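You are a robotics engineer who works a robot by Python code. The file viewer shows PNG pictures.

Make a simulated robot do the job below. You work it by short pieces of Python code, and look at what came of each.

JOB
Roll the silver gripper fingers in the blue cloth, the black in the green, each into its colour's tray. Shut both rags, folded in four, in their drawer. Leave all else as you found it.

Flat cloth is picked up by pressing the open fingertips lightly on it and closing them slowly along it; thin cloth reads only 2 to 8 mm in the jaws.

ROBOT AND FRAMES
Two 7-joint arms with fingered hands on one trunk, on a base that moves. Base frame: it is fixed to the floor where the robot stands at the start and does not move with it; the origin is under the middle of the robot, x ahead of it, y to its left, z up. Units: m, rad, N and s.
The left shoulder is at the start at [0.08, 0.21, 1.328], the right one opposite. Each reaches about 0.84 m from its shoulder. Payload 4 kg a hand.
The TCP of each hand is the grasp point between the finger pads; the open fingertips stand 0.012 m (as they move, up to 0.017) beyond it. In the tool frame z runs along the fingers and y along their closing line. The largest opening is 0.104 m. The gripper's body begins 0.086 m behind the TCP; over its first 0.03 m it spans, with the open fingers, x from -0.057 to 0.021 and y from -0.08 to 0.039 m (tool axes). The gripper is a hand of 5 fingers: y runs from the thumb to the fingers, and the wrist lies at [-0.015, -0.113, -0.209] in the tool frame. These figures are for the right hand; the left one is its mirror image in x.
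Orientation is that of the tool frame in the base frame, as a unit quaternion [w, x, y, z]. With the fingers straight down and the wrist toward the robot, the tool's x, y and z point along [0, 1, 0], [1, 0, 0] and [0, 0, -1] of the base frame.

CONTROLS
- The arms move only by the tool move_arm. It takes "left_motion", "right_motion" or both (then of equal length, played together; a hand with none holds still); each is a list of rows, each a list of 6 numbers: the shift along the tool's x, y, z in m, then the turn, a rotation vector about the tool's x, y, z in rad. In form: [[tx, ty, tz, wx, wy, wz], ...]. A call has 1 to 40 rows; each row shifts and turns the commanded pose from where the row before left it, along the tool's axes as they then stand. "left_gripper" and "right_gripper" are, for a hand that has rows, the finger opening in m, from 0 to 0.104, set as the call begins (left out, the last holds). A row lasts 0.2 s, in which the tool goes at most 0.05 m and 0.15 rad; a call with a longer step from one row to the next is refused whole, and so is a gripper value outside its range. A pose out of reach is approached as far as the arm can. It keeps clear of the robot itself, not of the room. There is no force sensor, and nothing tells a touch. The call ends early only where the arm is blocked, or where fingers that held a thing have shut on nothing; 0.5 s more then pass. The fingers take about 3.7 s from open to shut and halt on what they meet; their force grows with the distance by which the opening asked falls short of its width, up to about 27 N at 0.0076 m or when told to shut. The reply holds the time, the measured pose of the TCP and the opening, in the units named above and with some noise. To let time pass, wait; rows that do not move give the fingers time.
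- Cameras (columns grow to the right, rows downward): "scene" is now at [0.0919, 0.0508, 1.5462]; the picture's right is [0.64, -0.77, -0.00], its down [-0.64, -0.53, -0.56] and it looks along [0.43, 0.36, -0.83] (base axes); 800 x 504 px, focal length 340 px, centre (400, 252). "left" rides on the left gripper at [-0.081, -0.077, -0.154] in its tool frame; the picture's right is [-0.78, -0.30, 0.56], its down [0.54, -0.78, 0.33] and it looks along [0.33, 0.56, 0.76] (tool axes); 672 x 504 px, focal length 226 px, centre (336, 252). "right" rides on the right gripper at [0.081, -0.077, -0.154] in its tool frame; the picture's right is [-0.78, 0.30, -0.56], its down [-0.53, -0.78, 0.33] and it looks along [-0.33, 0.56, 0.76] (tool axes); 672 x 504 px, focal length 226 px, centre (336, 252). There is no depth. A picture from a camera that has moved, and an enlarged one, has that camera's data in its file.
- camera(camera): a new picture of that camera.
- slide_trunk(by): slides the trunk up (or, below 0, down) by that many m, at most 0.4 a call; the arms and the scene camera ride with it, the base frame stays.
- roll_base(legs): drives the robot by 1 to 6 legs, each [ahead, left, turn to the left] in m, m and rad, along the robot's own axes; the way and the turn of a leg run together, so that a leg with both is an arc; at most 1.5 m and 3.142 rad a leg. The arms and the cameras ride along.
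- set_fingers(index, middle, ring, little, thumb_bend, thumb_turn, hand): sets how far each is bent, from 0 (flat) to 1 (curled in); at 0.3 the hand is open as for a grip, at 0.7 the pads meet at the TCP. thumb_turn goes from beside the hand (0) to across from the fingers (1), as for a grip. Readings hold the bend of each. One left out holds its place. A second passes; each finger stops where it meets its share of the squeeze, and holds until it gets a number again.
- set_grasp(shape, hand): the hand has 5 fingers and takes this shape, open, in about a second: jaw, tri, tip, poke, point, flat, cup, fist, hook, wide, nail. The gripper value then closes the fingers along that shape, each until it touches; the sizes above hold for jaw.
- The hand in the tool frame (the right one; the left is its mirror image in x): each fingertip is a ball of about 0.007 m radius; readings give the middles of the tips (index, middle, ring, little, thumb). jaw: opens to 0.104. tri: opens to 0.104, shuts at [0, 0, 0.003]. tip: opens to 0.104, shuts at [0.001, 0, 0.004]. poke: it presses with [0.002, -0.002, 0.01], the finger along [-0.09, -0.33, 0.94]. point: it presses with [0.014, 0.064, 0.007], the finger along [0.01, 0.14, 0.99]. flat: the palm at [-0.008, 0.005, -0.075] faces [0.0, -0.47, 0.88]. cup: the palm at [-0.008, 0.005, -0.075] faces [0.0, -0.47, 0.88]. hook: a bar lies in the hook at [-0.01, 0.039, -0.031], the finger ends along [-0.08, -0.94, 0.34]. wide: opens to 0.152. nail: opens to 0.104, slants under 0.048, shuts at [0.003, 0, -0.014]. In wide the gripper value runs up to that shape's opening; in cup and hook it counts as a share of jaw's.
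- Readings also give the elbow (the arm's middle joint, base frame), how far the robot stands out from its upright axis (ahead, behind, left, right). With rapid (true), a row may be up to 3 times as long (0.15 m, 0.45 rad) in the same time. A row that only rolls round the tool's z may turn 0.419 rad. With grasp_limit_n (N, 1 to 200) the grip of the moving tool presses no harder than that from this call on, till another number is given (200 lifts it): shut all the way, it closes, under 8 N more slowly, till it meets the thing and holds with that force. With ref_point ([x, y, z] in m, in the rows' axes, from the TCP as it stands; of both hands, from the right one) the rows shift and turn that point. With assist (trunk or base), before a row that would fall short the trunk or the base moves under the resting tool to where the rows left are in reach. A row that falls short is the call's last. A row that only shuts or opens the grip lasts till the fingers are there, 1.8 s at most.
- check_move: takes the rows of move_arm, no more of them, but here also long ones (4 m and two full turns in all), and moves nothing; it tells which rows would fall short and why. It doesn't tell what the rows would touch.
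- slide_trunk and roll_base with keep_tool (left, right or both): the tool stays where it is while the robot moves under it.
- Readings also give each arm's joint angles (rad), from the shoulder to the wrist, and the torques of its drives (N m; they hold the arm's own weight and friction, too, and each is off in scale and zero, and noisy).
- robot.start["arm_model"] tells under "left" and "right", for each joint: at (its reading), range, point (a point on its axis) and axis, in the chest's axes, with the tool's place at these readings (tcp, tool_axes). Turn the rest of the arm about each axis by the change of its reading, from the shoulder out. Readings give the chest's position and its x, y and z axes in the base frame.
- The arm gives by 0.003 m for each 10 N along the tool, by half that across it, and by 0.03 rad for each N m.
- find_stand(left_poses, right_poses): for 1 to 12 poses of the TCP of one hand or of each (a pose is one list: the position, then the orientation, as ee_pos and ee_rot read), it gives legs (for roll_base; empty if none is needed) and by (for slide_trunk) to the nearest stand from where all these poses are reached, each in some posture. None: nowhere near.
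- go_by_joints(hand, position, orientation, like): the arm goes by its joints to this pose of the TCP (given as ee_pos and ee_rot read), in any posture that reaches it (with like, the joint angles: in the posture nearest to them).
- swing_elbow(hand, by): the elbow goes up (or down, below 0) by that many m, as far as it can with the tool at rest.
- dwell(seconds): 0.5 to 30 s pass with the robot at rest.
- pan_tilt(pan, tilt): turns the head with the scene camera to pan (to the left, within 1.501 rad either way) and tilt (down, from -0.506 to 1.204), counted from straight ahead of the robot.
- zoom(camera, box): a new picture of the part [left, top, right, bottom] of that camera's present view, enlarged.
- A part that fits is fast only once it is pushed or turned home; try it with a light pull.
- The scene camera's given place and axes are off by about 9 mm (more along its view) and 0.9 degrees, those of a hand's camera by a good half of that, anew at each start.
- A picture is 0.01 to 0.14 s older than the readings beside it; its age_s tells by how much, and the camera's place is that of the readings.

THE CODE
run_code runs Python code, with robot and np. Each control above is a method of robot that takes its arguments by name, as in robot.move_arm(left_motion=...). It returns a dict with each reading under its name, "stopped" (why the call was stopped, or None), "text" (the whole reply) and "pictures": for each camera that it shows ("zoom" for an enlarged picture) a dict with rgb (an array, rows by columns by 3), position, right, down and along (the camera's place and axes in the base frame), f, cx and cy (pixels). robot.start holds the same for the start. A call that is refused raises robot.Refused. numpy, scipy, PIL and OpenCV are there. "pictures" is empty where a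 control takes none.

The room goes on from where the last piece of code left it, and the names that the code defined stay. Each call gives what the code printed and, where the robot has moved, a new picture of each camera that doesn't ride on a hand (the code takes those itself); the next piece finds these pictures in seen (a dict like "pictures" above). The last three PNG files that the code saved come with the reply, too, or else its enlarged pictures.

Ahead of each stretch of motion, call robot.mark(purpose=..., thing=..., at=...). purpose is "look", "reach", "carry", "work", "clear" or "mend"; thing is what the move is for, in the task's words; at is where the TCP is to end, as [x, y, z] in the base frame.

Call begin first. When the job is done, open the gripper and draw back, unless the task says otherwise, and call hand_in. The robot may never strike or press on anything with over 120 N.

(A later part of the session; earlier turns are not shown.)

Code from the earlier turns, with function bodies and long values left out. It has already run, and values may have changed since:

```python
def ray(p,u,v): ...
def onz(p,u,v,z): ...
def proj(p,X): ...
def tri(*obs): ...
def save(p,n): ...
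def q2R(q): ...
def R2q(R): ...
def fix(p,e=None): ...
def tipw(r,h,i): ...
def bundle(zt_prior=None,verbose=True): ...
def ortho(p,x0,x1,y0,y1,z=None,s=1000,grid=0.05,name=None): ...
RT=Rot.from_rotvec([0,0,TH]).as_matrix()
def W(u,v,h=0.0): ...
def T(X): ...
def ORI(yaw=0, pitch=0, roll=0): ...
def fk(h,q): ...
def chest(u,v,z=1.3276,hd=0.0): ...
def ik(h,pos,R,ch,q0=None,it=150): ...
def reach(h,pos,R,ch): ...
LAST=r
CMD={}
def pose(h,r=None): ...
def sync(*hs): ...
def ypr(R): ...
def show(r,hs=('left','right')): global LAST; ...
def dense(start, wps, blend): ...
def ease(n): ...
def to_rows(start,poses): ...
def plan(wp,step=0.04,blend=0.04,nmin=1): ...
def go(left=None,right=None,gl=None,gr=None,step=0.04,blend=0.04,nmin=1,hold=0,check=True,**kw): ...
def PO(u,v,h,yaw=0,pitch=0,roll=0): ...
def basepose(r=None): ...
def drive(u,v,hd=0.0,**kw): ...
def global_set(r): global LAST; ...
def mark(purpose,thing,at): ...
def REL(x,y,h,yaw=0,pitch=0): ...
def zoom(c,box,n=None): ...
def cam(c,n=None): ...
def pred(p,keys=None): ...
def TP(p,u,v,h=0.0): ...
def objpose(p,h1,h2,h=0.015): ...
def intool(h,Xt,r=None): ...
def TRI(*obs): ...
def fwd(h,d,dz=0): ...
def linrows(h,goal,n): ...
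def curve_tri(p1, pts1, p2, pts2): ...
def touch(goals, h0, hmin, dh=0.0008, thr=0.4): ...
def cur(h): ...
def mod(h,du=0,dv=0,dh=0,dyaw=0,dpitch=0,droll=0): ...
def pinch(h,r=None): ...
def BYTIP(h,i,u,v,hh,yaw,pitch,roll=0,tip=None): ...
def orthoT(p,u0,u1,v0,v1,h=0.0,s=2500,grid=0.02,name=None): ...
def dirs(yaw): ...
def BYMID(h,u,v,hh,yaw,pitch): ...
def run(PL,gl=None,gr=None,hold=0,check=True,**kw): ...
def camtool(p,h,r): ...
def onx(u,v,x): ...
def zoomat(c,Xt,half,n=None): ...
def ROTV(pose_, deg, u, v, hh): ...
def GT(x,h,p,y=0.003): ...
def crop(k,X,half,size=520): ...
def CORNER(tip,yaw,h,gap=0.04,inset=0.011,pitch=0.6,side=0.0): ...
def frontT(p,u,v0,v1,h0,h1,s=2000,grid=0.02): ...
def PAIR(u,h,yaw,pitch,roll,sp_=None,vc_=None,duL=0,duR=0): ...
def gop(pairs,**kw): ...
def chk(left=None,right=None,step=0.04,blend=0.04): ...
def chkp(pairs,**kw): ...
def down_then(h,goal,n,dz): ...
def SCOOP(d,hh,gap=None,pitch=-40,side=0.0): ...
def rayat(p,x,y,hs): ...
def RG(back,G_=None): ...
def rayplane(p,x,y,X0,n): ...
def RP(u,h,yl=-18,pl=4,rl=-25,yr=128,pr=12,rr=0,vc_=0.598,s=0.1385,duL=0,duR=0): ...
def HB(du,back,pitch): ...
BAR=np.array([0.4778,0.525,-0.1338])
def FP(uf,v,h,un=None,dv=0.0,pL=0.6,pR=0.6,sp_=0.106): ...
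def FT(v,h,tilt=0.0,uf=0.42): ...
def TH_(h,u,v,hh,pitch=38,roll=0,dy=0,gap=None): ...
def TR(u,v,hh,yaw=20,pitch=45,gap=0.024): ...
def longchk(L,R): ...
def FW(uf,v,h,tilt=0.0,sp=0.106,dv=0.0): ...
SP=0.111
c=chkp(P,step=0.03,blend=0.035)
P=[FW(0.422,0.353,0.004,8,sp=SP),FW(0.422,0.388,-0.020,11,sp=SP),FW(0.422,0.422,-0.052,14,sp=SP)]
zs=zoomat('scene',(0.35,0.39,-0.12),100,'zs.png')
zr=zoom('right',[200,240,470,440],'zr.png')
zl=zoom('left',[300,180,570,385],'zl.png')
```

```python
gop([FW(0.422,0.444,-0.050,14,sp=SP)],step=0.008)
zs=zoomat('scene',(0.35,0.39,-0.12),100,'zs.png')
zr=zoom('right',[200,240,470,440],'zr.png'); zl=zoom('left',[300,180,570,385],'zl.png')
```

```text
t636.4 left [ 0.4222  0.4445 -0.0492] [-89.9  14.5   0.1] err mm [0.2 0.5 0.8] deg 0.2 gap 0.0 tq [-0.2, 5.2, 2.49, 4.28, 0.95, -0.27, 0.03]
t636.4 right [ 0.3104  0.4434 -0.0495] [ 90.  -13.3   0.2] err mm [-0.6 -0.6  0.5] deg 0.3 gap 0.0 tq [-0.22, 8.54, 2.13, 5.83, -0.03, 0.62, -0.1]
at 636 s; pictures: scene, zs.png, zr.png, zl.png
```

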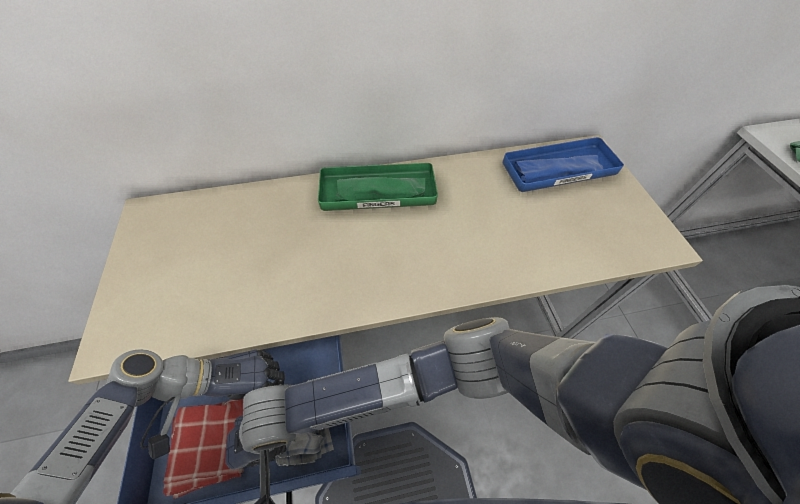

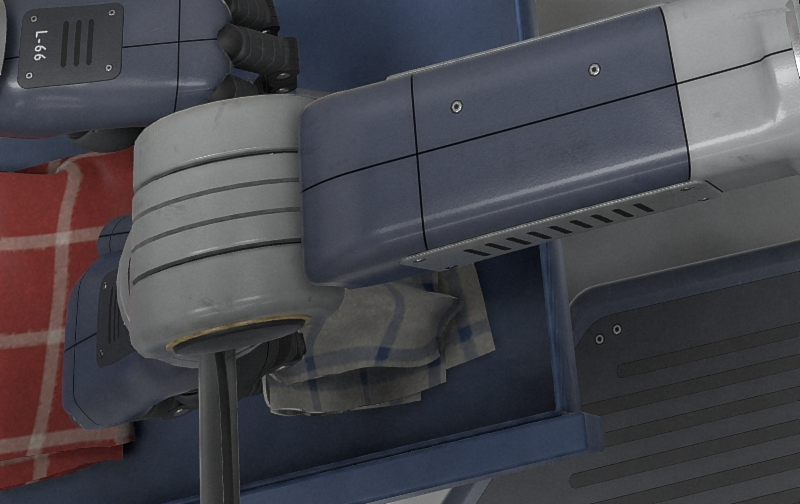

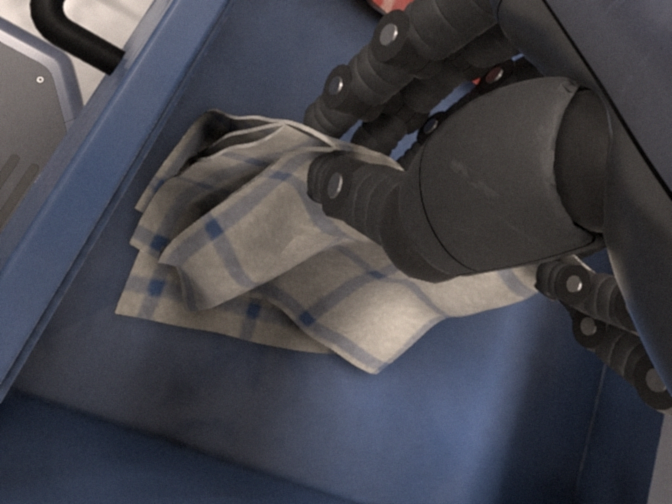

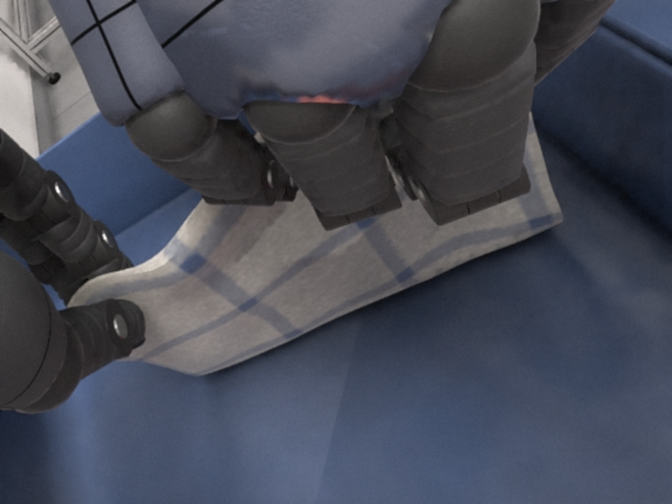

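```python
P=[FW(0.422,0.472,-0.083,15,sp=SP),FW(0.422,0.494,-0.115,15,sp=SP),FW(0.422,0.505,-0.140,15,sp=SP)]
gop(P,step=0.016,blend=0.01)
print(pinch('left'),pinch('right'))
zs=zoomat('scene',(0.35,0.42,-0.15),100,'zs.png')
zr=zoom('right',[120,200,480,500],'zr.png'); zl=zoom('left',[260,150,620,420],'zl.png')
```

```text
t638.6 left [ 0.422   0.5049 -0.1392] [-89.9  15.8   0.3] err mm [-0.  -0.1  0.8] deg 0.4 gap 0.0 tq [0.32, 7.58, 1.6, 3.35, 0.65, -0.56, 0.04]
t638.6 right [ 0.3103  0.5052 -0.1387] [ 90.2 -14.4   0.1] err mm [-0.7  0.2  1.3] deg 0.2 gap 0.0 tq [0.02, 12.21, 0.96, 4.44, -0.03, 0.52, -0.01]
[0.0163 0.0188] [0.0169 0.0205]
at 639 s; pictures: scene, zs.png, zr.png, zl.png
```

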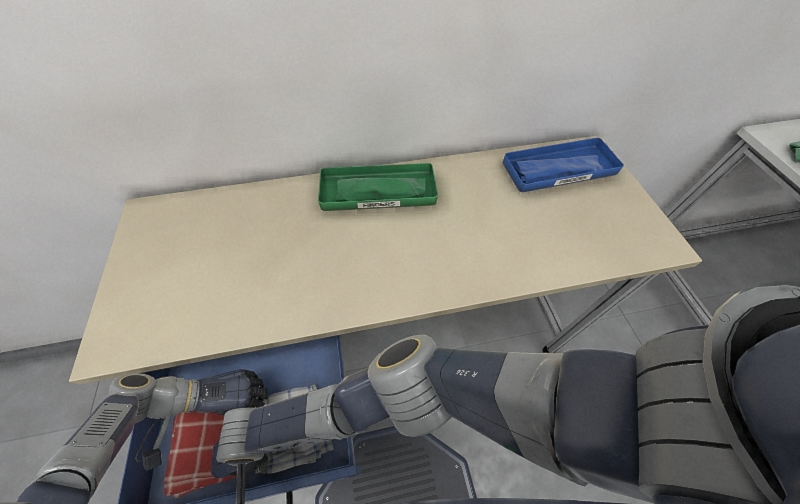

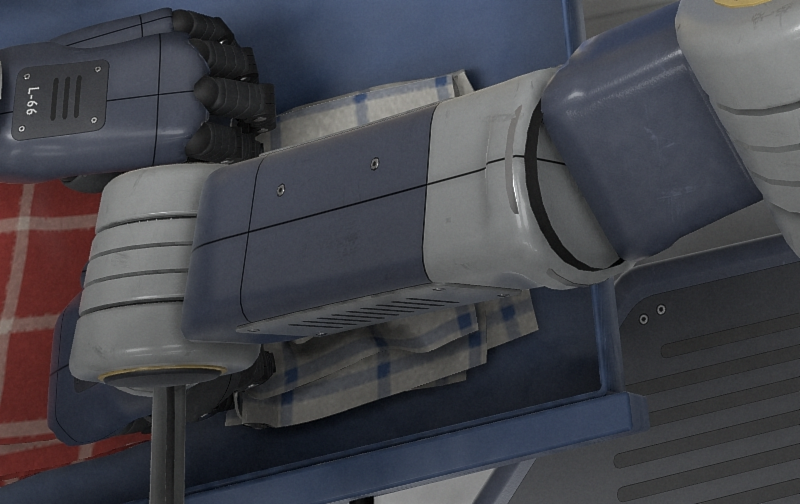

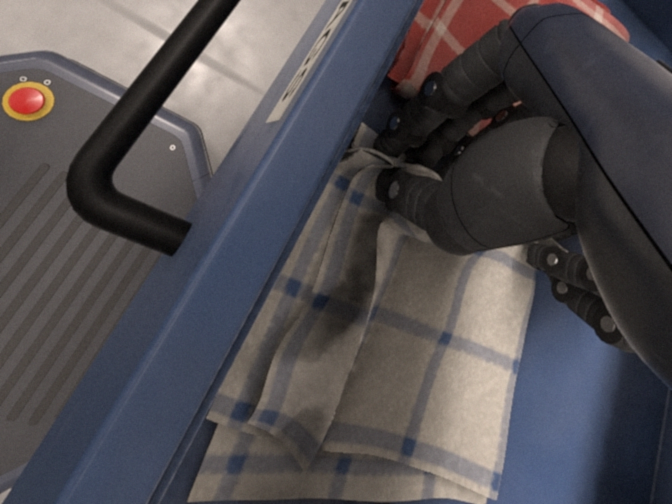

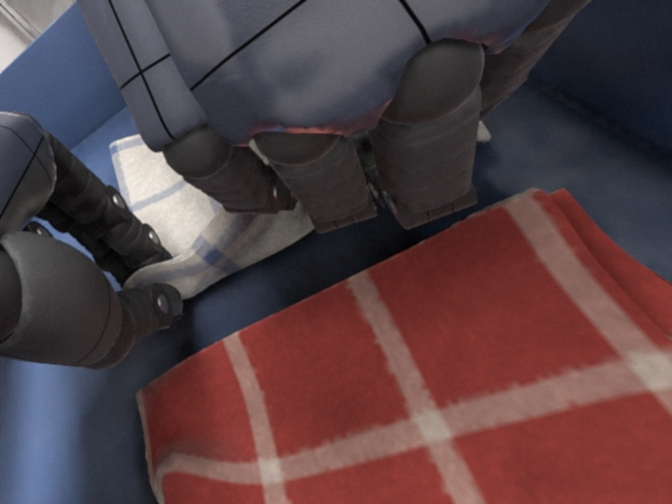

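```python
mark('clear','white rag',W(0.422,0.495,-0.07))
gop([FW(0.422,0.504,-0.143,13,sp=SP)],gl=0.026,gr=0.026,hold=5,step=0.01)
print(pinch('left'),pinch('right'))
gop([FW(0.422,0.506,-0.115,10,sp=SP),FW(0.422,0.50,-0.075,4,sp=SP)],step=0.02,blend=0.01)
zs=zoomat('scene',(0.35,0.42,-0.15),100,'zs.png')
zr=zoom('right',[150,200,480,480],'zr.png'); zl=zoom('left',[260,150,620,420],'zl.png')
```

```text
t640.2 left [ 0.4226  0.5038 -0.1422] [-89.8  13.6   0.1] err mm [ 0.6 -0.2  0.8] deg 0.2 gap 0.0259 tq [-0.16, 7.08, 1.85, 3.08, 0.78, -0.71, 0.02]
t640.2 right [ 0.3102  0.5035 -0.1424] [ 90.2 -12.5  -0.1] err mm [-0.8 -0.5  0.6] deg 0.3 gap 0.0259 tq [-0.38, 12.71, 1.33, 4.4, 0.04, 0.59, -0.07]
[0.0425 0.0422] [0.0418 0.0428]
t641.5 left [ 0.4215  0.5005 -0.0745] [-89.9   4.5   0.1] err mm [-0.5  0.5  0.5] deg 0.2 gap 0.0262 tq [-0.06, 6.49, 2.65, 3.7, 0.82, -0.23, 0.02]
t641.5 right [ 0.3097  0.4996 -0.0737] [90.  -3.3  0.1] err mm [-1.3 -0.4  1.3] deg 0.1 gap 0.0259 tq [-0.47, 10.22, 2.19, 5.29, -0.05, 0.85, -0.04]
at 642 s; pictures: scene, zs.png, zr.png, zl.png
```

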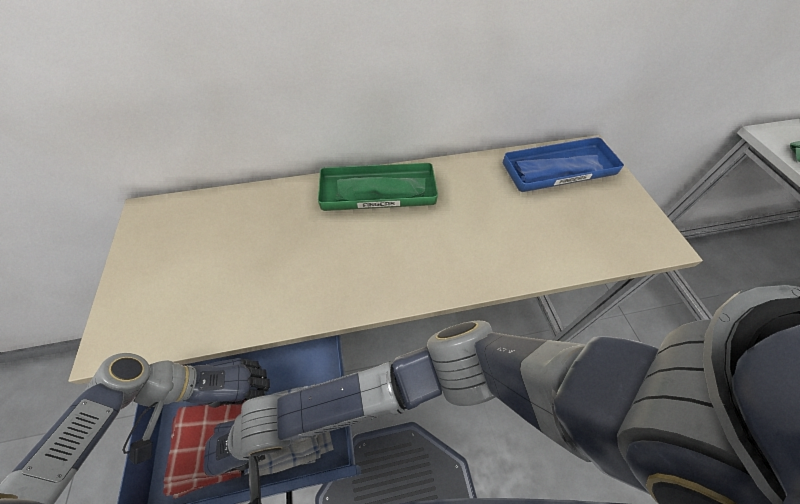

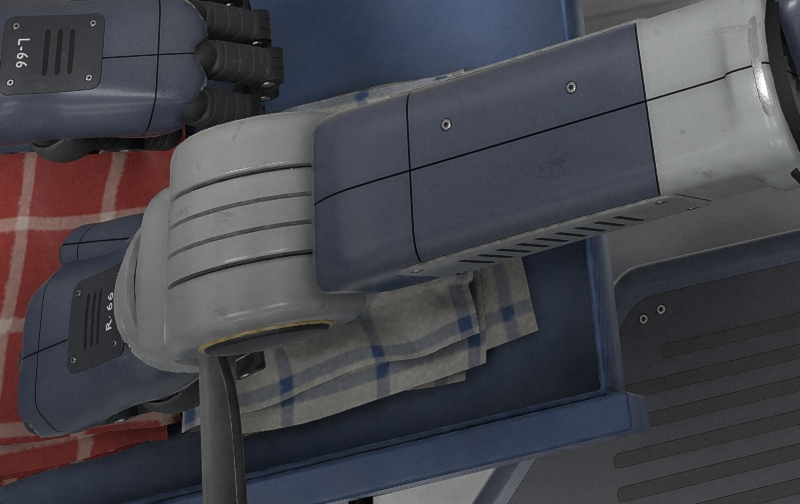

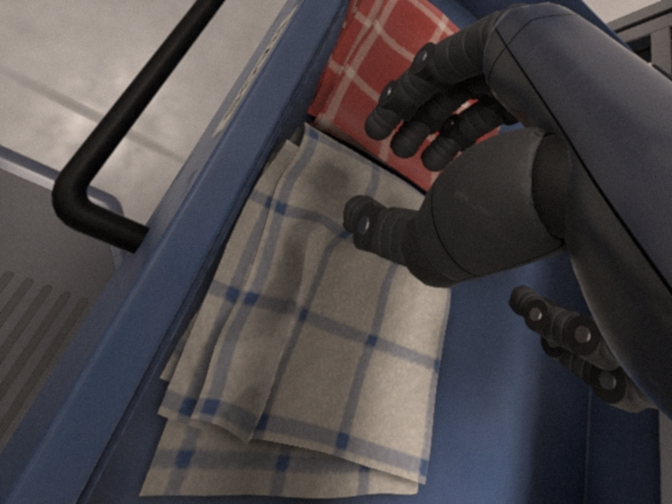

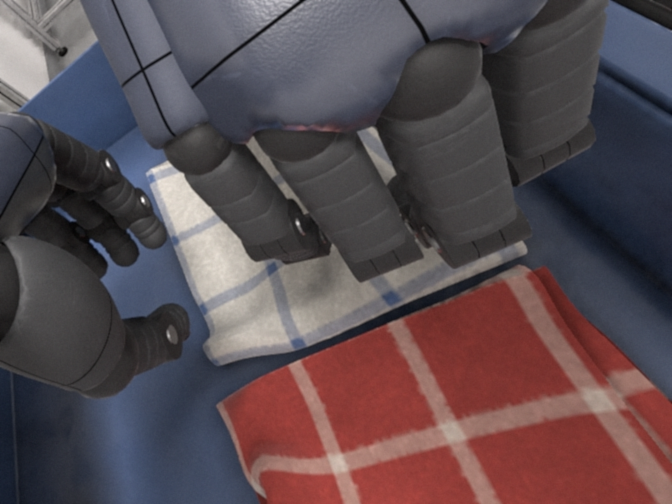

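```python
print(np.round(basepose(),3))
up=PO(0.40,0.53,0.0,-80,4)
for p0,p1 in ((31,42),(15,42),(5,42),(22,42)):
    L=[up,PO(0.28,0.55,0.02,-45,p0*0.6),HB(-0.27,0.07,p0),HB(-0.27,-0.002,p0),HB(-0.135,-0.002,(p0+p1)/2),HB(0,-0.002,p1),HB(0,0.08,p1)]
    R=[PO(0.31,0.46,0.0,85,0),PO(0.32,0.25,0.10,60,5),PO(0.34,0.04,0.14,25,15)]+[PO(0.34,0.04,0.14,25,15)]*4
    print(p0,p1,longchk(L,R))
    print(reach('left',*HB(-0.27,-0.002,p0),chest(0.125,0.242)));print(reach('left',*HB(0,-0.002,p1),chest(0.125,0.242)))
print(robot.start['arm_model']['left'])
```

```text
[ 0.125  0.242 -0.004]
31 42 left hand would fall short: row 2, 3, 4, 5, 6, 7 (row 2: joint 1, 3 at its end (1 is at the shoulder); short by 0.071 m and 0.367 rad; another posture of the arm reaches the last pose; with assist the robot looks for a place from which the rows are in reach)
left 
left err 0.000 q [ 0.37 -0.6   0.81  0.82  1.99 -1.4  -2.6 ] elbow [0.04 0.37 0.23]
left err 0.000 q [ 0.69 -0.21  0.18  0.78  2.11 -1.06 -2.62] elbow [0.14 0.4  0.18]
15 42 left hand would fall short: row 2, 3, 4, 5, 6, 7 (row 2: joint 1, 3 at its end (1 is at the shoulder); short by 0.067 m and 0.332 rad; another posture of the arm reaches the last pose; with assist the robot looks for a place from which the rows are in reach)
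left 
left err 0.000 q [ 0.51 -0.73  0.62  1.2   1.79 -1.05 -2.33] elbow [0.02 0.34 0.26]
left err 0.000 q [ 0.69 -0.21  0.18  0.78  2.11 -1.06 -2.62] elbow [0.14 0.4  0.18]
5 42 left hand would fall short: row 2, 3, 4, 5, 6, 7 (row 2: joint 1, 3 at its end (1 is at the shoulder); short by 0.063 m and 0.314 rad; another posture of the arm reaches the last pose; with assist the robot looks for a place from which the rows are in reach)
left 
left err 0.000 q [ 0.51 -0.78  0.53  1.37  1.58 -0.86 -2.08] elbow [0.01 0.33 0.27]
left err 0.000 q [ 0.69 -0.21  0.18  0.78  2.11 -1.06 -2.62] elbow [0.14 0.4  0.18]
22 42 left hand would fall short: row 2, 3, 4, 5, 6, 7 (row 2: joint 1, 3 at its end (1 is at the shoulder); short by 0.069 m and 0.349 rad; another posture of the arm reaches the last pose; with assist the robot looks for a place from which the rows are in reach)
left 
left err 0.000 q [ 0.47 -0.67  0.69  1.05  1.89 -1.2  -2.46] elbow [0.03 0.35 0.25]
left err 0.000 q [ 0.69 -0.21  0.18  0.78  2.11 -1.06 -2.62] elbow [0.14 0.4  0.18]
{'at': [0.50981, -0.47194, 0.34051, 1.83783, 0.71541, -1.00531, -1.05645], 'range': [[-1.8675, 1.8675], [-1.15192, 2.16421], [-2.56563, 2.56563], [0.03491, 2.56563], [-2.86234, 2.86234], [-2.00713, 2.00713], [-3.00197, 3.00197]], 'point': [[0.0784, 0.2091, 0.0703], [0.0785, 0.2092, 0.0003], [0.0429, 0.1893, -0.0799], [-0.0516, 0.1288, -0.2585], [0.0158, 0.1999, -0.2561], [0.1494, 0.3498, -0.2922], [0.1915, 0.3499, -0.3481]], 'axis': [[-0.0011, -0.0006, 1.0], [0.488, -0.8729, 0.0], [0.3957, 0.2213, 0.8913], [0.7198, -0.6775, -0.1514], [-0.6545, -0.735, 0.177], [0.695, -0.4928, 0.5236], [-0.602, -0.0006, 0.7985]], 'slides': [False, False, False, False, False, False, False], 'tcp': [0.2629, 0.335, -0.5014], 'tool_axes': [[0.0004, 1.0, 0.0011],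 [1.0, -0.0004, 0.0002], [0.0002, 0.0011, -1.0]]}
at 642 s; pictures: scene
```

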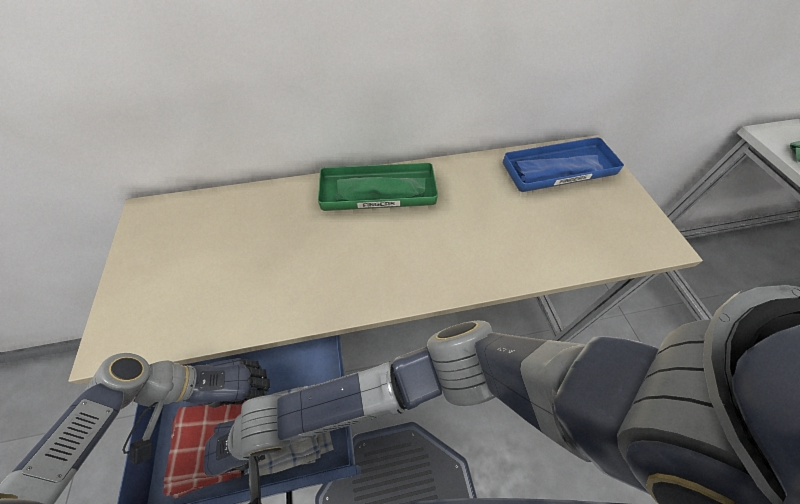

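```python
def shift(P,ub,vb): return (P[0]+RT@np.array([0.125-ub,0.242-vb,0]),P[1])
upL=[PO(0.42,0.52,-0.01,-85,4),PO(0.43,0.56,0.07,-60,10)]
upR=[PO(0.31,0.47,-0.01,88,0),PO(0.33,0.25,0.08,60,5),PO(0.38,0.02,0.10,25,15)]
for ub,vb in ((0.0,0.242),(-0.05,0.242),(-0.10,0.242),(-0.15,0.242),(-0.05,0.30),(-0.10,0.30)):
  for p0 in (25,31):
    L=upL+[shift(x,ub,vb) for x in [HB(-0.27,0.08,p0),HB(-0.27,-0.002,p0),HB(-0.135,-0.002,(p0+42)/2),HB(0,-0.002,42),HB(0,0.08,42)]]
    R=upR+[upR[-1]]*(len(L)-len(upR))
    print(ub,vb,p0,longchk(L,R)[:200].replace('\n',' '))
```

```text
0.0 0.242 25 left hand would fall short: row 3, 4, 5, 6, 7 (row 3: joint 1, 3, 5 at its end (1 is at the shoulder); short by 0.146 m and 0.838 rad; the last pose is in reach with the trunk moved by -0.1 m; with as
0.0 0.242 31 left hand would fall short: row 3, 4, 5, 6, 7 (row 3: joint 1, 3, 5 at its end (1 is at the shoulder); short by 0.156 m and 0.873 rad; the last pose is in reach with the trunk moved by -0.1 m; with as
-0.05 0.242 25 left hand would fall short: row 3, 4, 5, 6, 7 (row 3: joint 1, 3, 5 at its end (1 is at the shoulder); short by 0.118 m and 0.803 rad; the last pose is in reach with the trunk moved by -0.05 m; with a
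-0.05 0.242 31 left hand would fall short: row 3, 4, 5, 6, 7 (row 3: joint 1, 5 at its end (1 is at the shoulder); short by 0.127 m and 0.838 rad; the last pose is in reach with the trunk moved by -0.05 m; with assi
-0.1 0.242 25 left hand would fall short: row 3, 4, 5, 6 (row 3: joint 1, 5 at its end (1 is at the shoulder); short by 0.096 m and 0.75 rad; another posture of the arm reaches the last pose; with assist the robot 
-0.1 0.242 31 left hand would fall short: row 3, 4, 5, 6 (row 3: joint 1, 5 at its end (1 is at the shoulder); short by 0.107 m and 0.82 rad; another posture of the arm reaches the last pose; with assist the robot 
-0.15 0.242 25 left hand would fall short: row 3, 4, 5, 6 (row 3: joint 1, 5 at its end (1 is at the shoulder); short by 0.086 m and 0.681 rad; another posture of the arm reaches the last pose; with assist the robot
-0.15 0.242 31 left hand would fall short: row 3, 4, 5, 6 (row 3: joint 1, 5 at its end (1 is at the shoulder); short by 0.096 m and 0.768 rad; another posture of the arm reaches the last pose; with assist the robot
-0.05 0.3 25 left hand would fall short: row 3, 4, 5, 6, 7 (row 3: joint 1, 3, 5 at its end (1 is at the shoulder); short by 0.133 m and 0.803 rad; the last pose is in reach with the trunk moved by -0.1 m; with as
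-0.05 0.3 31 left hand would fall short: row 3, 4, 5, 6, 7 (row 3: joint 1, 3, 5 at its end (1 is at the shoulder); short by 0.143 m and 0.838 rad; the last pose is in reach with the trunk moved by -0.1 m; with as
-0.1 0.3 25 left hand would fall short: row 3, 4, 5, 6, 7 (row 3: joint 1, 3, 5 at its end (1 is at the shoulder); short by 0.113 m and 0.75 rad; the last pose is in reach with the trunk moved by -0.1 m; with ass
-0.1 0.3 31 left hand would fall short: row 3, 4, 5, 6, 7 (row 3: joint 1, 3, 5 at its end (1 is at the shoulder); short by 0.124 m and 0.82 rad; the last pose is in reach with the trunk moved by -0.1 m; with ass
at 642 s; pictures: scene
```

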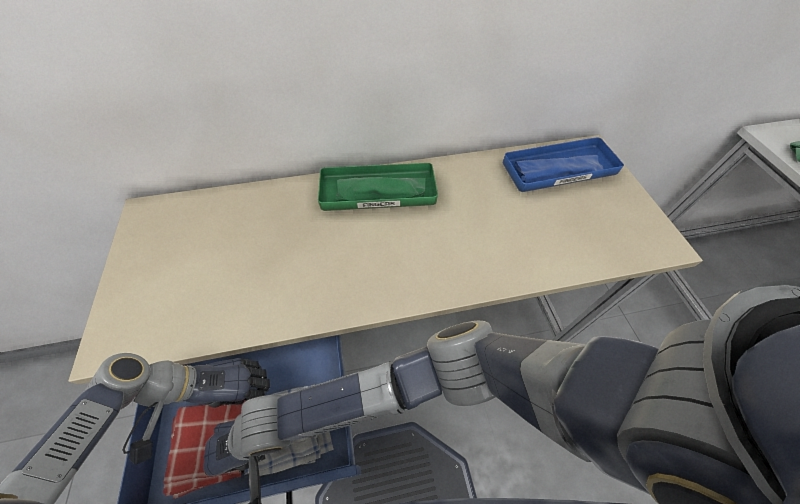

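```python
print({k:LAST[k] for k in LAST if 'joint' in k})
def HBY(v,du,back,pitch,yaw):
    R=ORI(yaw,pitch); return (W(BAR[0]+du,v,BAR[2])-R[:,2]*back,R)
for ub,vb in ((0.125,0.242),(0.0,0.242),(-0.05,0.35),(-0.05,0.5),(-0.05,0.6)):
  for yaw in (0,25,45):
    R=upR[:2]+[shift(x,ub,vb) for x in [HBY(0.48,-0.27,0.08,31,yaw),HBY(0.48,-0.27,0,31,yaw),HBY(0.48,-0.135,0,36,yaw),HBY(0.48,0,0,42,yaw),HBY(0.48,0,0.08,42,yaw)]]
    L=upL+[upL[-1]]*(len(R)-len(upL))
    print('R',ub,vb,yaw,longchk(L,R)[:170].replace('\n',' '))
for ub,vb in ((0.125,0.242),(0.0,0.242),(-0.05,0.242)):
  for yaw in (-25,-45,-60):
    L=upL+[shift(x,ub,vb) for x in [HBY(0.66,-0.255,0.08,31,yaw),HBY(0.66,-0.255,0,31,yaw),HBY(0.66,-0.12,0,36,yaw),HBY(0.66,0.02,0,42,yaw),HBY(0.66,0.02,0.08,42,yaw)]]
    R=upR+[upR[-1]]*(len(L)-len(upR))
    print('L',ub,vb,yaw,longchk(L,R)[:170].replace('\n',' '))
```

```text
{'left_joint angles': [1.653, 0.763, -2.047, 1.3, 1.6, -1.136, -1.885], 'left_joint torques': [-0.06, 6.49, 2.65, 3.7, 0.82, -0.23, 0.02], 'right_joint angles': [-0.632, 0.55, -1.178, 0.997, 0.525, -0.681, 0.007], 'right_joint torques': [-0.47, 10.22, 2.19, 5.29, -0.05, 0.85, -0.04], "left joints allow a turn about the tool's z of": [2.793, -0.873], "right joints allow a turn about the tool's z of": [1.745, -1.047]}
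R 0.125 0.242 0 right hand would fall short: row 3, 4, 5, 6, 7 (row 3: the arm would meet the robot's body; short by 0.157 m and 0.559 rad; the last pose is in reach with the trunk moved
R 0.125 0.242 25 right hand would fall short: row 3, 4, 5, 6 (row 3: the arm would meet the robot's body; short by 0.12 m and 0.297 rad; another posture of the arm reaches the last pose; 
R 0.125 0.242 45 right hand would fall short: row 3, 4, 6 (row 3: the arm would meet the robot's body; short by 0.071 m and 0.122 rad; another posture of the arm reaches the last pose; wi
R 0.0 0.242 0 right hand would fall short: row 3, 4, 5, 6, 7 (row 3: joint 4 at its end (1 is at the shoulder); short by 0.008 m and 0.035 rad; the last pose is in reach with the trunk
R 0.0 0.242 25 right hand would fall short: row 5, 6, 7 (row 5: joint 4 at its end (1 is at the shoulder); short by 0.079 m and 0.052 rad; another posture of the arm reaches the last po
R 0.0 0.242 45 right hand would fall short: row 6, 7 (row 6: joint 4 at its end (1 is at the shoulder); short by 0.11 m and 0.087 rad; another posture of the arm reaches the last pose; 
R -0.05 0.35 0 right hand would fall short: row 5, 6, 7 (row 5: joint 4 at its end (1 is at the shoulder); short by 0.023 m and 0.017 rad; another posture of the arm reaches the last po
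R -0.05 0.35 25 right hand would fall short: row 6 (row 6: joint 4 at its end (1 is at the shoulder); short by 0.057 m and 0.052 rad; another posture of the arm reaches the last pose; wi
R -0.05 0.35 45 right hand would fall short: row 6 (row 6: joint 4 at its end (1 is at the shoulder); short by 0.054 m and 0.035 rad; another posture of the arm reaches the last pose; wi
R -0.05 0.5 0 every row is in reach left 
R -0.05 0.5 25 every row is in reach left 
R -0.05 0.5 45 right hand would fall short: row 6 (row 6: joint 4 at its end (1 is at the shoulder); short by 0.012 m and 0.017 rad; another posture of the arm reaches the last pose; wi
R -0.05 0.6 0 every row is in reach left 
R -0.05 0.6 25 every row is in reach left 
R -0.05 0.6 45 right hand would fall short: row 6 (row 6: joint 4 at its end (1 is at the shoulder); short by 0.02 m and 0.017 rad; another posture of the arm reaches the last pose; wit
L 0.125 0.242 -25 left hand would fall short: row 3, 4, 5, 6, 7 (row 3: joint 1, 3, 5 at its end (1 is at the shoulder); short by 0.24 m and 0.559 rad; another posture of the arm reaches t
L 0.125 0.242 -45 left hand would fall short: row 3, 4, 5, 6, 7 (row 3: joint 1, 3, 5 at its end (1 is at the shoulder); short by 0.217 m and 0.332 rad; the last pose is in reach with the 
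L 0.125 0.242 -60 left hand would fall short: row 3, 4, 5, 6, 7 (row 3: joint 1, 3, 5 at its end (1 is at the shoulder); short by 0.184 m and 0.209 rad; the last pose is in reach with the 
L 0.0 0.242 -25 left hand would fall short: row 3, 4, 5, 6, 7 (row 3: joint 1, 5 at its end (1 is at the shoulder); short by 0.155 m and 0.506 rad; the last pose is in reach with the tru
L 0.0 0.242 -45 left hand would fall short: row 3, 4, 5, 6, 7 (row 3: joint 1, 5 at its end (1 is at the shoulder); short by 0.12 m and 0.244 rad; the last pose is in reach with the trun
L 0.0 0.242 -60 left hand would fall short: row 4, 5, 6, 7 (row 4: joint 4 at its end (1 is at the shoulder); short by 0.071 m and 0.0 rad; the last pose is in reach with the trunk moved
L -0.05 0.242 -25 left hand would fall short: row 3, 4, 5, 6, 7 (row 3: joint 1, 5 at its end (1 is at the shoulder); short by 0.129 m and 0.471 rad; the last pose is in reach with the tru
L -0.05 0.242 -45 left hand would fall short: row 4, 5, 6, 7 (row 4: joint 4 at its end (1 is at the shoulder); short by 0.019 m and 0.0 rad; the last pose is in reach with the trunk moved
L -0.05 0.242 -60 left hand would fall short: row 3, 4, 5, 6, 7 (row 3: joint 4 at its end (1 is at the shoulder); short by 0.004 m and 0.0 rad; the last pose is in reach with the trunk mo
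at 642 s; pictures: scene
```

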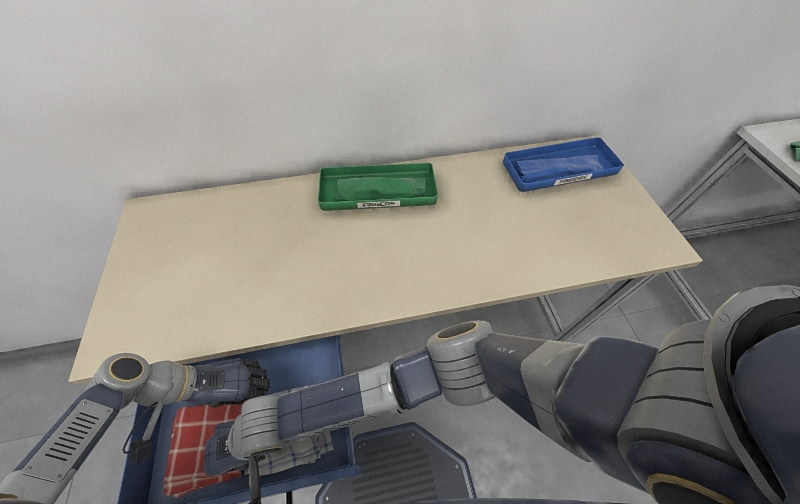

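```python
upL=[PO(0.42,0.52,-0.01,-85,4),PO(0.46,0.52,0.13,-50,10)]
upR=[PO(0.31,0.47,-0.01,88,0),PO(0.33,0.33,0.05,55,10),PO(0.37,0.20,0.06,15,25)]
print(chk(upL,upR))
for ub,vb in ((-0.05,0.52),(-0.05,0.56),(-0.03,0.56),(-0.07,0.58)):
    R=upR+[shift(x,ub,vb) for x in [HBY(0.53,-0.27,0.07,31,0),HBY(0.53,-0.27,-0.002,31,0),HBY(0.53,-0.135,-0.002,36,0),HBY(0.53,0.004,-0.002,42,0),HBY(0.53,0,0.08,42,0),PO(0.33,0.45,0.05,0,30)]]
    L=upL+[upL[-1]]*(len(R)-len(upL))
    print('R',ub,vb,longchk(L,R)[:170].replace('\n',' '))
pr=cam('right','r.png'); pl=cam('left','l.png')
print({k:LAST[k] for k in LAST if 'stand' in k or 'ahead' in k or 'out' in k})
```

```text
(True, 15, '')
R -0.05 0.52 right hand would fall short: row 7 (row 7: joint 4 at its end (1 is at the shoulder); short by 0.024 m and 0.017 rad; another posture of the arm reaches the last pose; wi
R -0.05 0.56 every row is in reach left 
R -0.03 0.56 every row is in reach left 
R -0.07 0.58 right hand would fall short: row 7 (row 7: joint 4 at its end (1 is at the shoulder); short by 0.004 m and 0.0 rad; another posture of the arm reaches the last pose; with
{"left joints allow a turn about the tool's z of": [2.793, -0.873], "right joints allow a turn about the tool's z of": [1.745, -1.047], 'stands out': [0.36, 0.27, 0.49, 0.3]}
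at 642 s; pictures: scene, r.png, l.png
```

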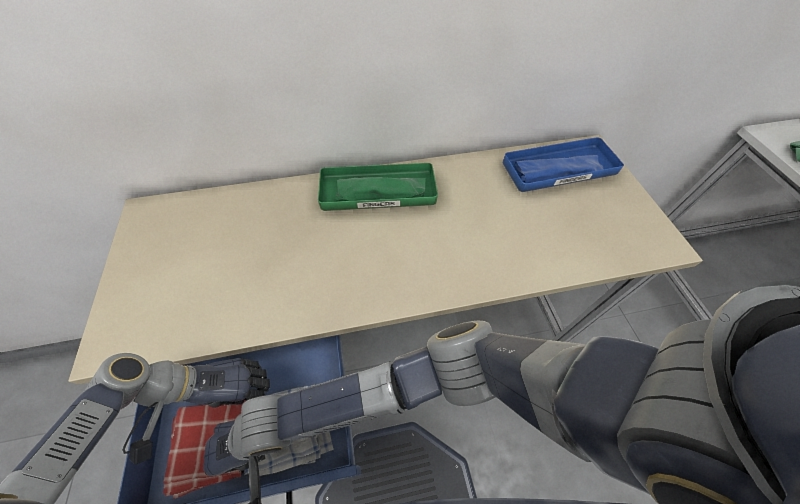

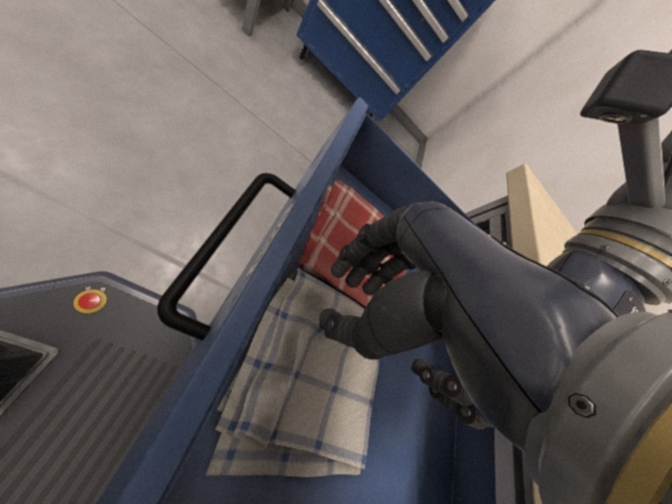

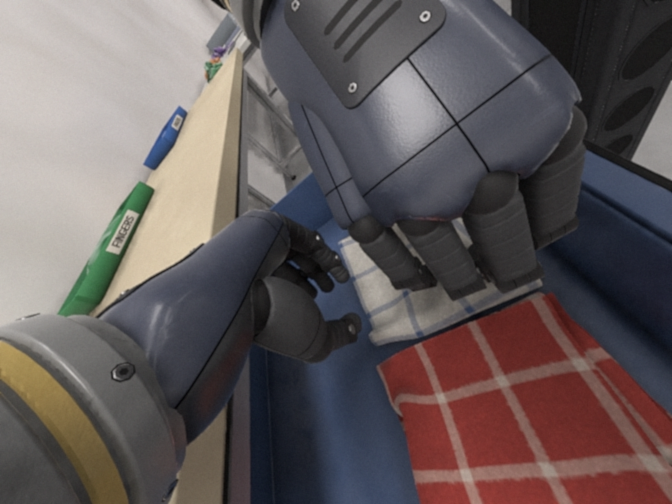

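```python
mark('clear','white rag',W(0.315,0.212,0.01))
upL=[PO(0.42,0.51,-0.01,-87,4),PO(0.45,0.56,0.13,-60,10)]
upR=[PO(0.31,0.47,-0.015,88,0),PO(0.335,0.34,0.025,50,14),PO(0.325,0.212,0.01,0,31)]
c=chk(upL,upR);print(c)
if c[0]:
    go(left=upL,right=upR,gr=0.036,step=0.04,blend=0.04)
    zs=zoomat('scene',(0.35,0.50,-0.15),125,'zs.png')
    orthoT(zs,0.24,0.50,0.29,0.75,h=-0.158,s=2200,name='o.png')
```

```text
(True, 17, '')
t647.1 left [0.4489 0.561  0.1304] [-60.   10.1   0.2] err mm [-1.1  1.   0.4] deg 0.3 gap 0.0262 tq [-0.3, 8.08, 4.03, 2.12, 0.81, 0.11, 0.01]
t647.1 right [0.3249 0.2113 0.0107] [-0.1 30.9  0.1] err mm [-0.1 -0.7  0.7] deg 0.1 gap 0.0353 tq [-0.66, -2.76, -1.64, 5.53, -1.02, -0.38, -0.11]
at 647 s; pictures: scene, zs.png, o.png
```

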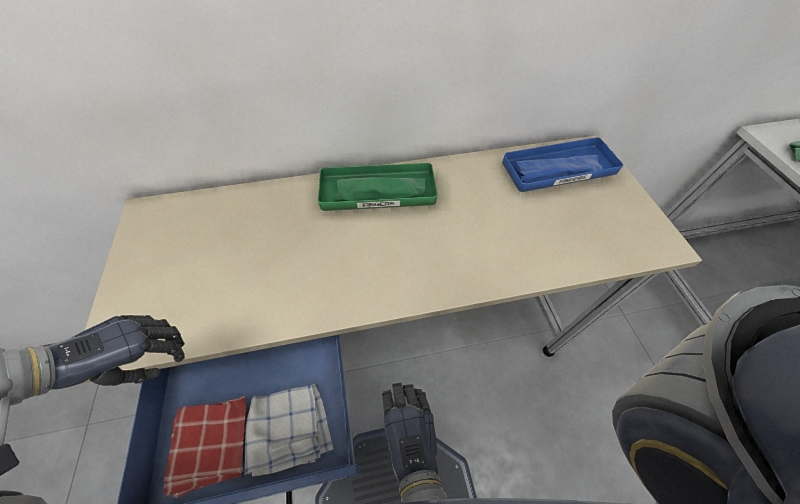

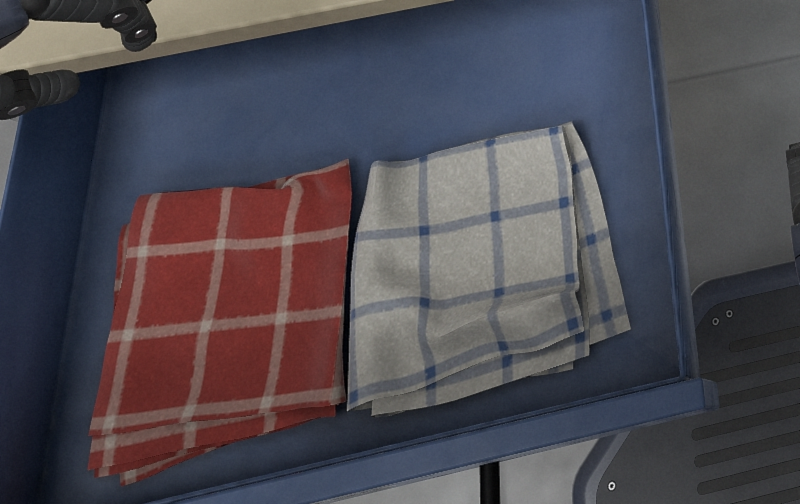

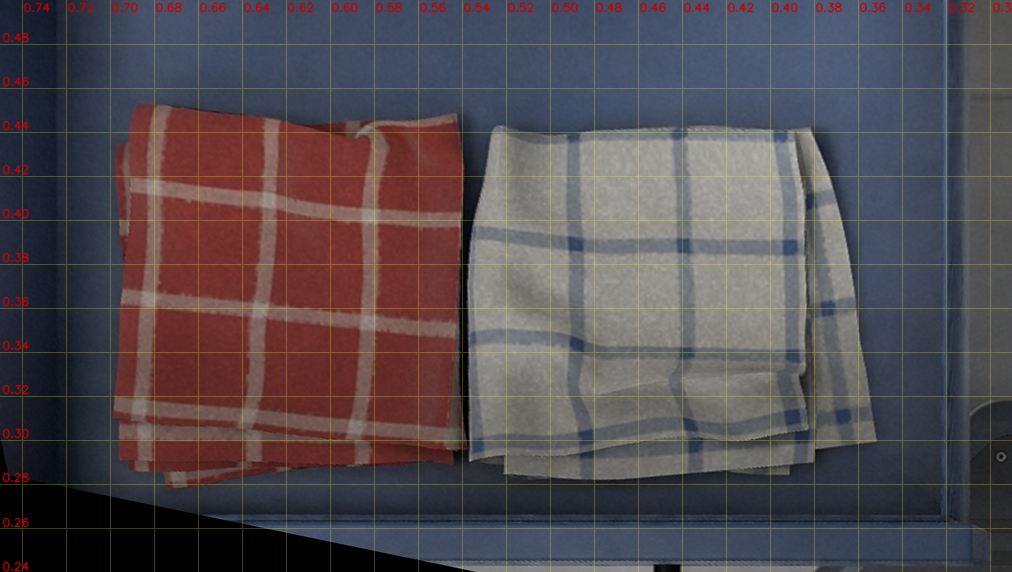

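```python
mark('reach','drawer',W(0.165,0.53,0.01))
drive(-0.035,0.56)
p=cam('scene'); zs=zoomat('scene',(0.25,0.53,-0.13),130,'zs.png'); pr=cam('right','r.png')
print(cur('right'),cur('left'))
```

```text
t649.9 left [0.288  0.8786 0.1302] [-59.7  10.2   0.2] err mm [0. 0. 0.] deg 0.0 gap 0.0262 tq [-0.18, 8.15, 3.99, 2.46, 0.79, 0.2, 0.07]
t649.9 right [0.1649 0.5287 0.0108] [ 0.1 30.9  0.1] err mm [0. 0. 0.] deg 0.0 gap 0.0353 tq [-0.75, -3.09, -1.54, 5.35, -1.11, -0.47, -0.01]
base [-0.0375  0.5521  0.001 ] chest [-0.0364  0.5596  0.4742]
[np.float64(0.1648627692011179), np.float64(0.5286660546425682), np.float64(0.01079999999999992), np.float64(0.1), np.float64(30.9), np.float64(0.1)] [np.float64(0.2879621550045946), np.float64(0.8785860329444749), np.float64(0.13019999999999998), np.float64(-59.7), np.float64(10.2), np.float64(0.2)]
at 650 s; pictures: scene, zs.png, r.png
```

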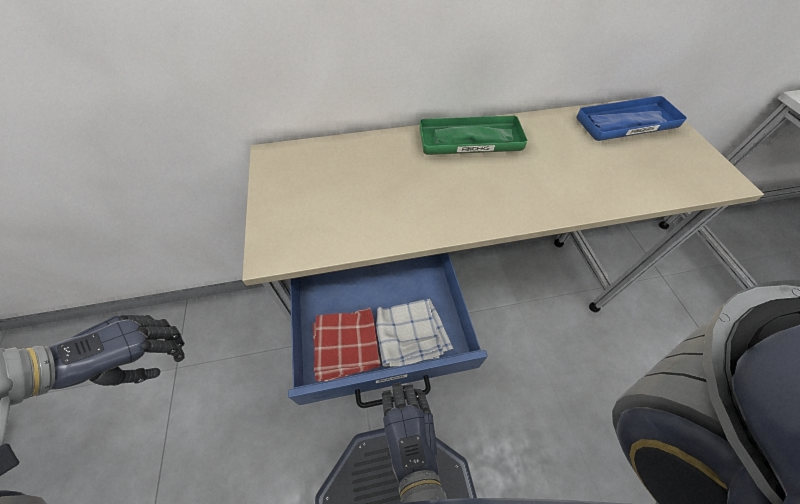

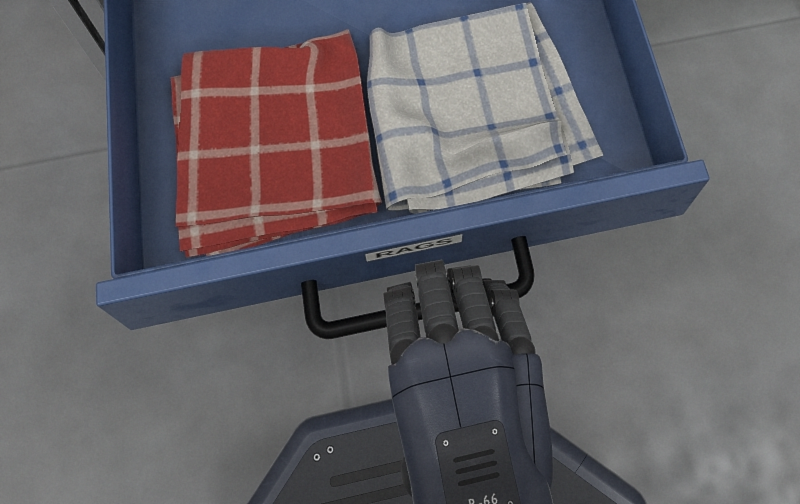

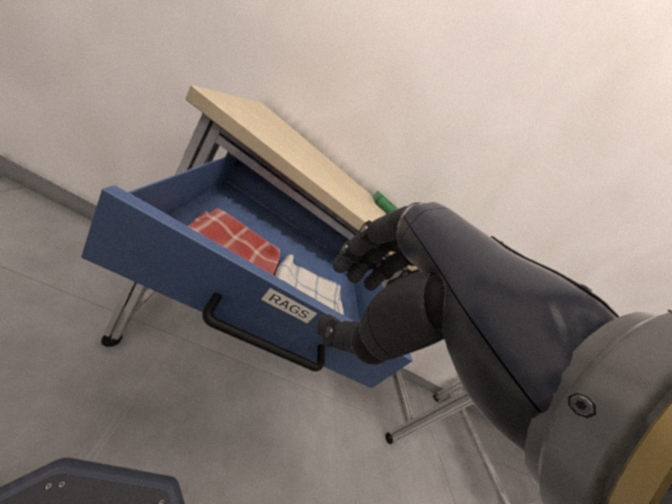

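```python
a=TRI((zs,320,330),(pr,209,319)); b=TRI((zs,525,287),(pr,319,366)); print(a,b)
m=(a[0]+b[0])/2
if abs(m[0]-(BAR[0]-0.27))<0.008 and abs(m[2]-BAR[2])<0.012:
    mark('reach','drawer',HBY(0.533,-0.27,0,31,0)[0])
    go(right=[HBY(0.533,-0.272,0.075,31,0),HBY(0.533,-0.271,-0.001,31,0)],step=0.03,blend=0.02)
    run({'right':[CMD['right']]*2},gr=0,hold=3,grasp_limit_n=15)
    print(pinch('right'))
    zr=zoom('right',[200,180,480,400],'zr.png')
```

```text
(array([ 0.2092,  0.5955, -0.1334]), [[1.6, -0.0], [-0.8, -0.7]]) (array([ 0.2081,  0.4441, -0.1293]), [[-0.1, -0.1], [0.0, 0.0]])
t651.7 right [ 0.2071  0.5324 -0.1346] [ 0.1 30.9  0.2] err mm [-0.2 -0.6  0.1] deg 0.3 gap 0.035 tq [-0.74, -0.22, -0.55, 4.8, -0.84, -0.8, -0.08]
t654.0 right [ 0.2082  0.5323 -0.1357] [ 0.3 30.8  0.1] err mm [ 0.9 -0.7 -1. ] deg 0.3 gap 0.0077 tq [-0.94, -1.59, -1.09, 4.96, -0.97, -1.18, 0.01]
[0.0202 0.0246]
at 654 s; pictures: scene, zr.png
```

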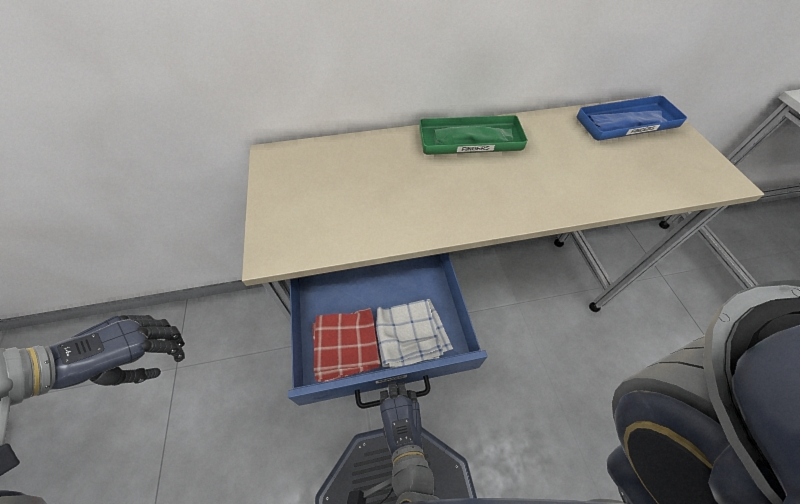

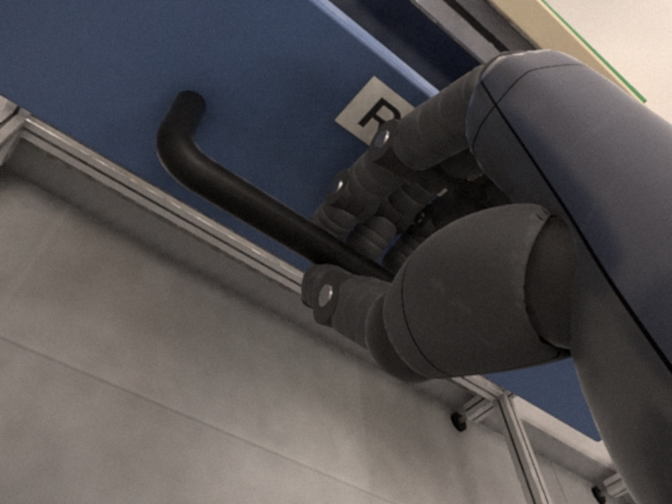

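```python
mark('work','drawer',HBY(0.533,0.003,0,42,0)[0])
go(right=[HBY(0.533,-0.135,-0.001,37,0),HBY(0.533,-0.004,-0.001,42,0)],step=0.022,blend=0.02)
go(right=[HBY(0.533,0.004,-0.001,42,0)],step=0.004)
print(pinch('right'))
zs=zoomat('scene',(0.5,0.53,-0.10),130,'zs.png'); pr=cam('right','r.png'); pl=cam('left','l.png')
```

```text
t657.2 right [ 0.4743  0.5315 -0.1382] [ 0.1 41.6 -0. ] err mm [-0.2 -1.5 -3.7] deg 0.4 gap 0.0066 tq [0.21, 14.28, 0.09, 4.84, -1.06, -3.33, 0.15]
t658.3 right [ 0.4822  0.5317 -0.138 ] [ 0.2 41.7  0. ] err mm [-0.3 -1.3 -3.5] deg 0.4 gap 0.0063 tq [0.0, 14.75, -0.21, 4.33, -0.91, -3.28, 0.16]
[0.0186 0.0215]
at 658 s; pictures: scene, zs.png, r.png, l.png
```

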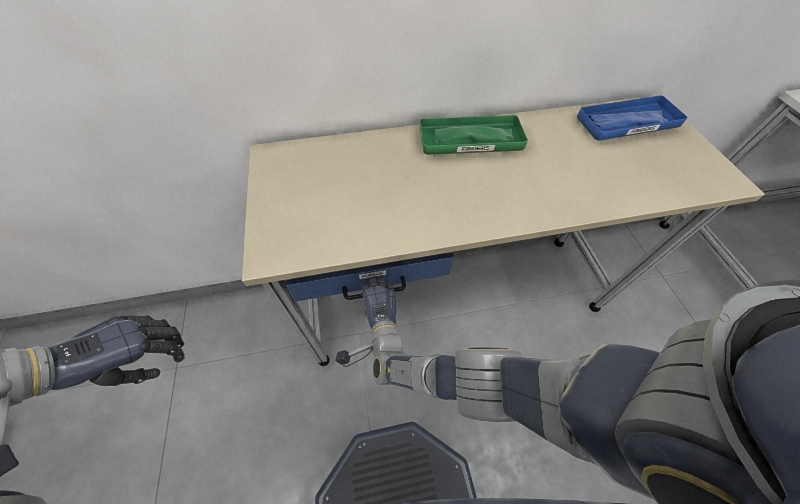

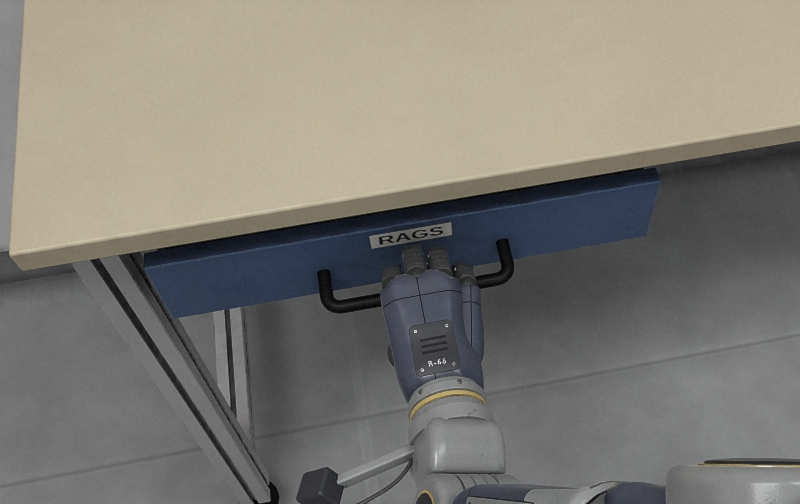

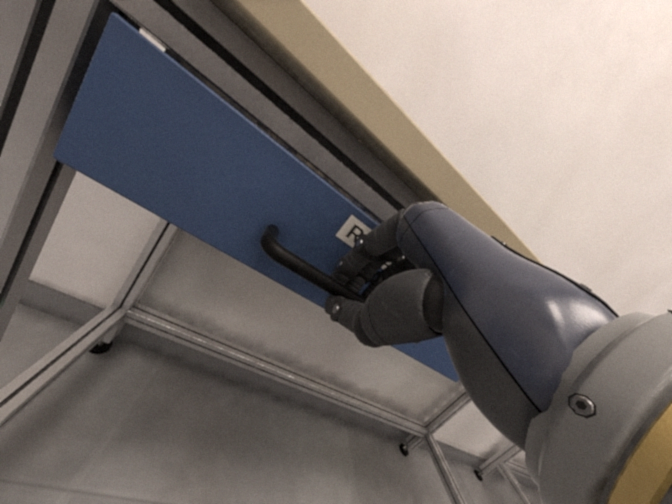

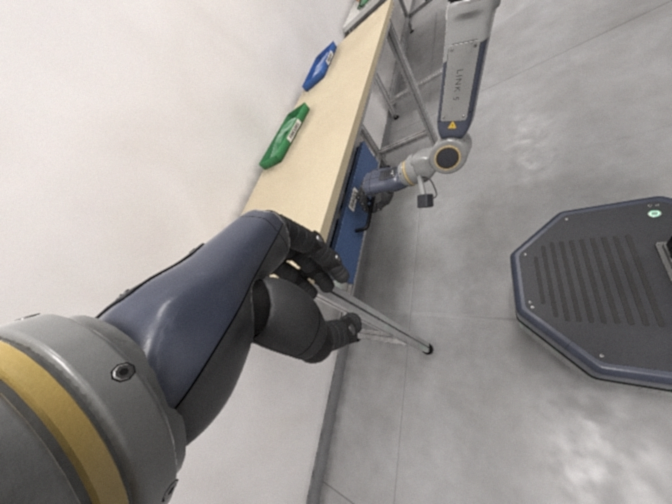

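```python
print(TRI((zs,333,305),(pr,268,245)), TRI((zs,145,267),(pr,112,12)))
go(right=[mod('right',du=0.006,dh=-0.002)],step=0.003)
print(pinch('right'))
zs2=zoomat('scene',(0.5,0.53,-0.10),130,'zs.png'); pr2=cam('right','r.png')
```

```text
(array([ 0.4817,  0.5972, -0.1339]), [[-1.8, 0.0], [1.7, 1.5]]) (array([ 0.5153,  0.7399, -0.0754]), [[-1.0, 0.9], [2.5, 1.7]])
t659.3 right [ 0.4858  0.5319 -0.1391] [-0.  41.7 -0.1] err mm [-2.6 -1.1 -2.6] deg 0.3 gap 0.0066 tq [0.82, 17.46, -0.71, 3.92, -0.89, -3.22, 0.17]
[0.0169 0.0206]
at 659 s; pictures: scene, zs.png, r.png
```

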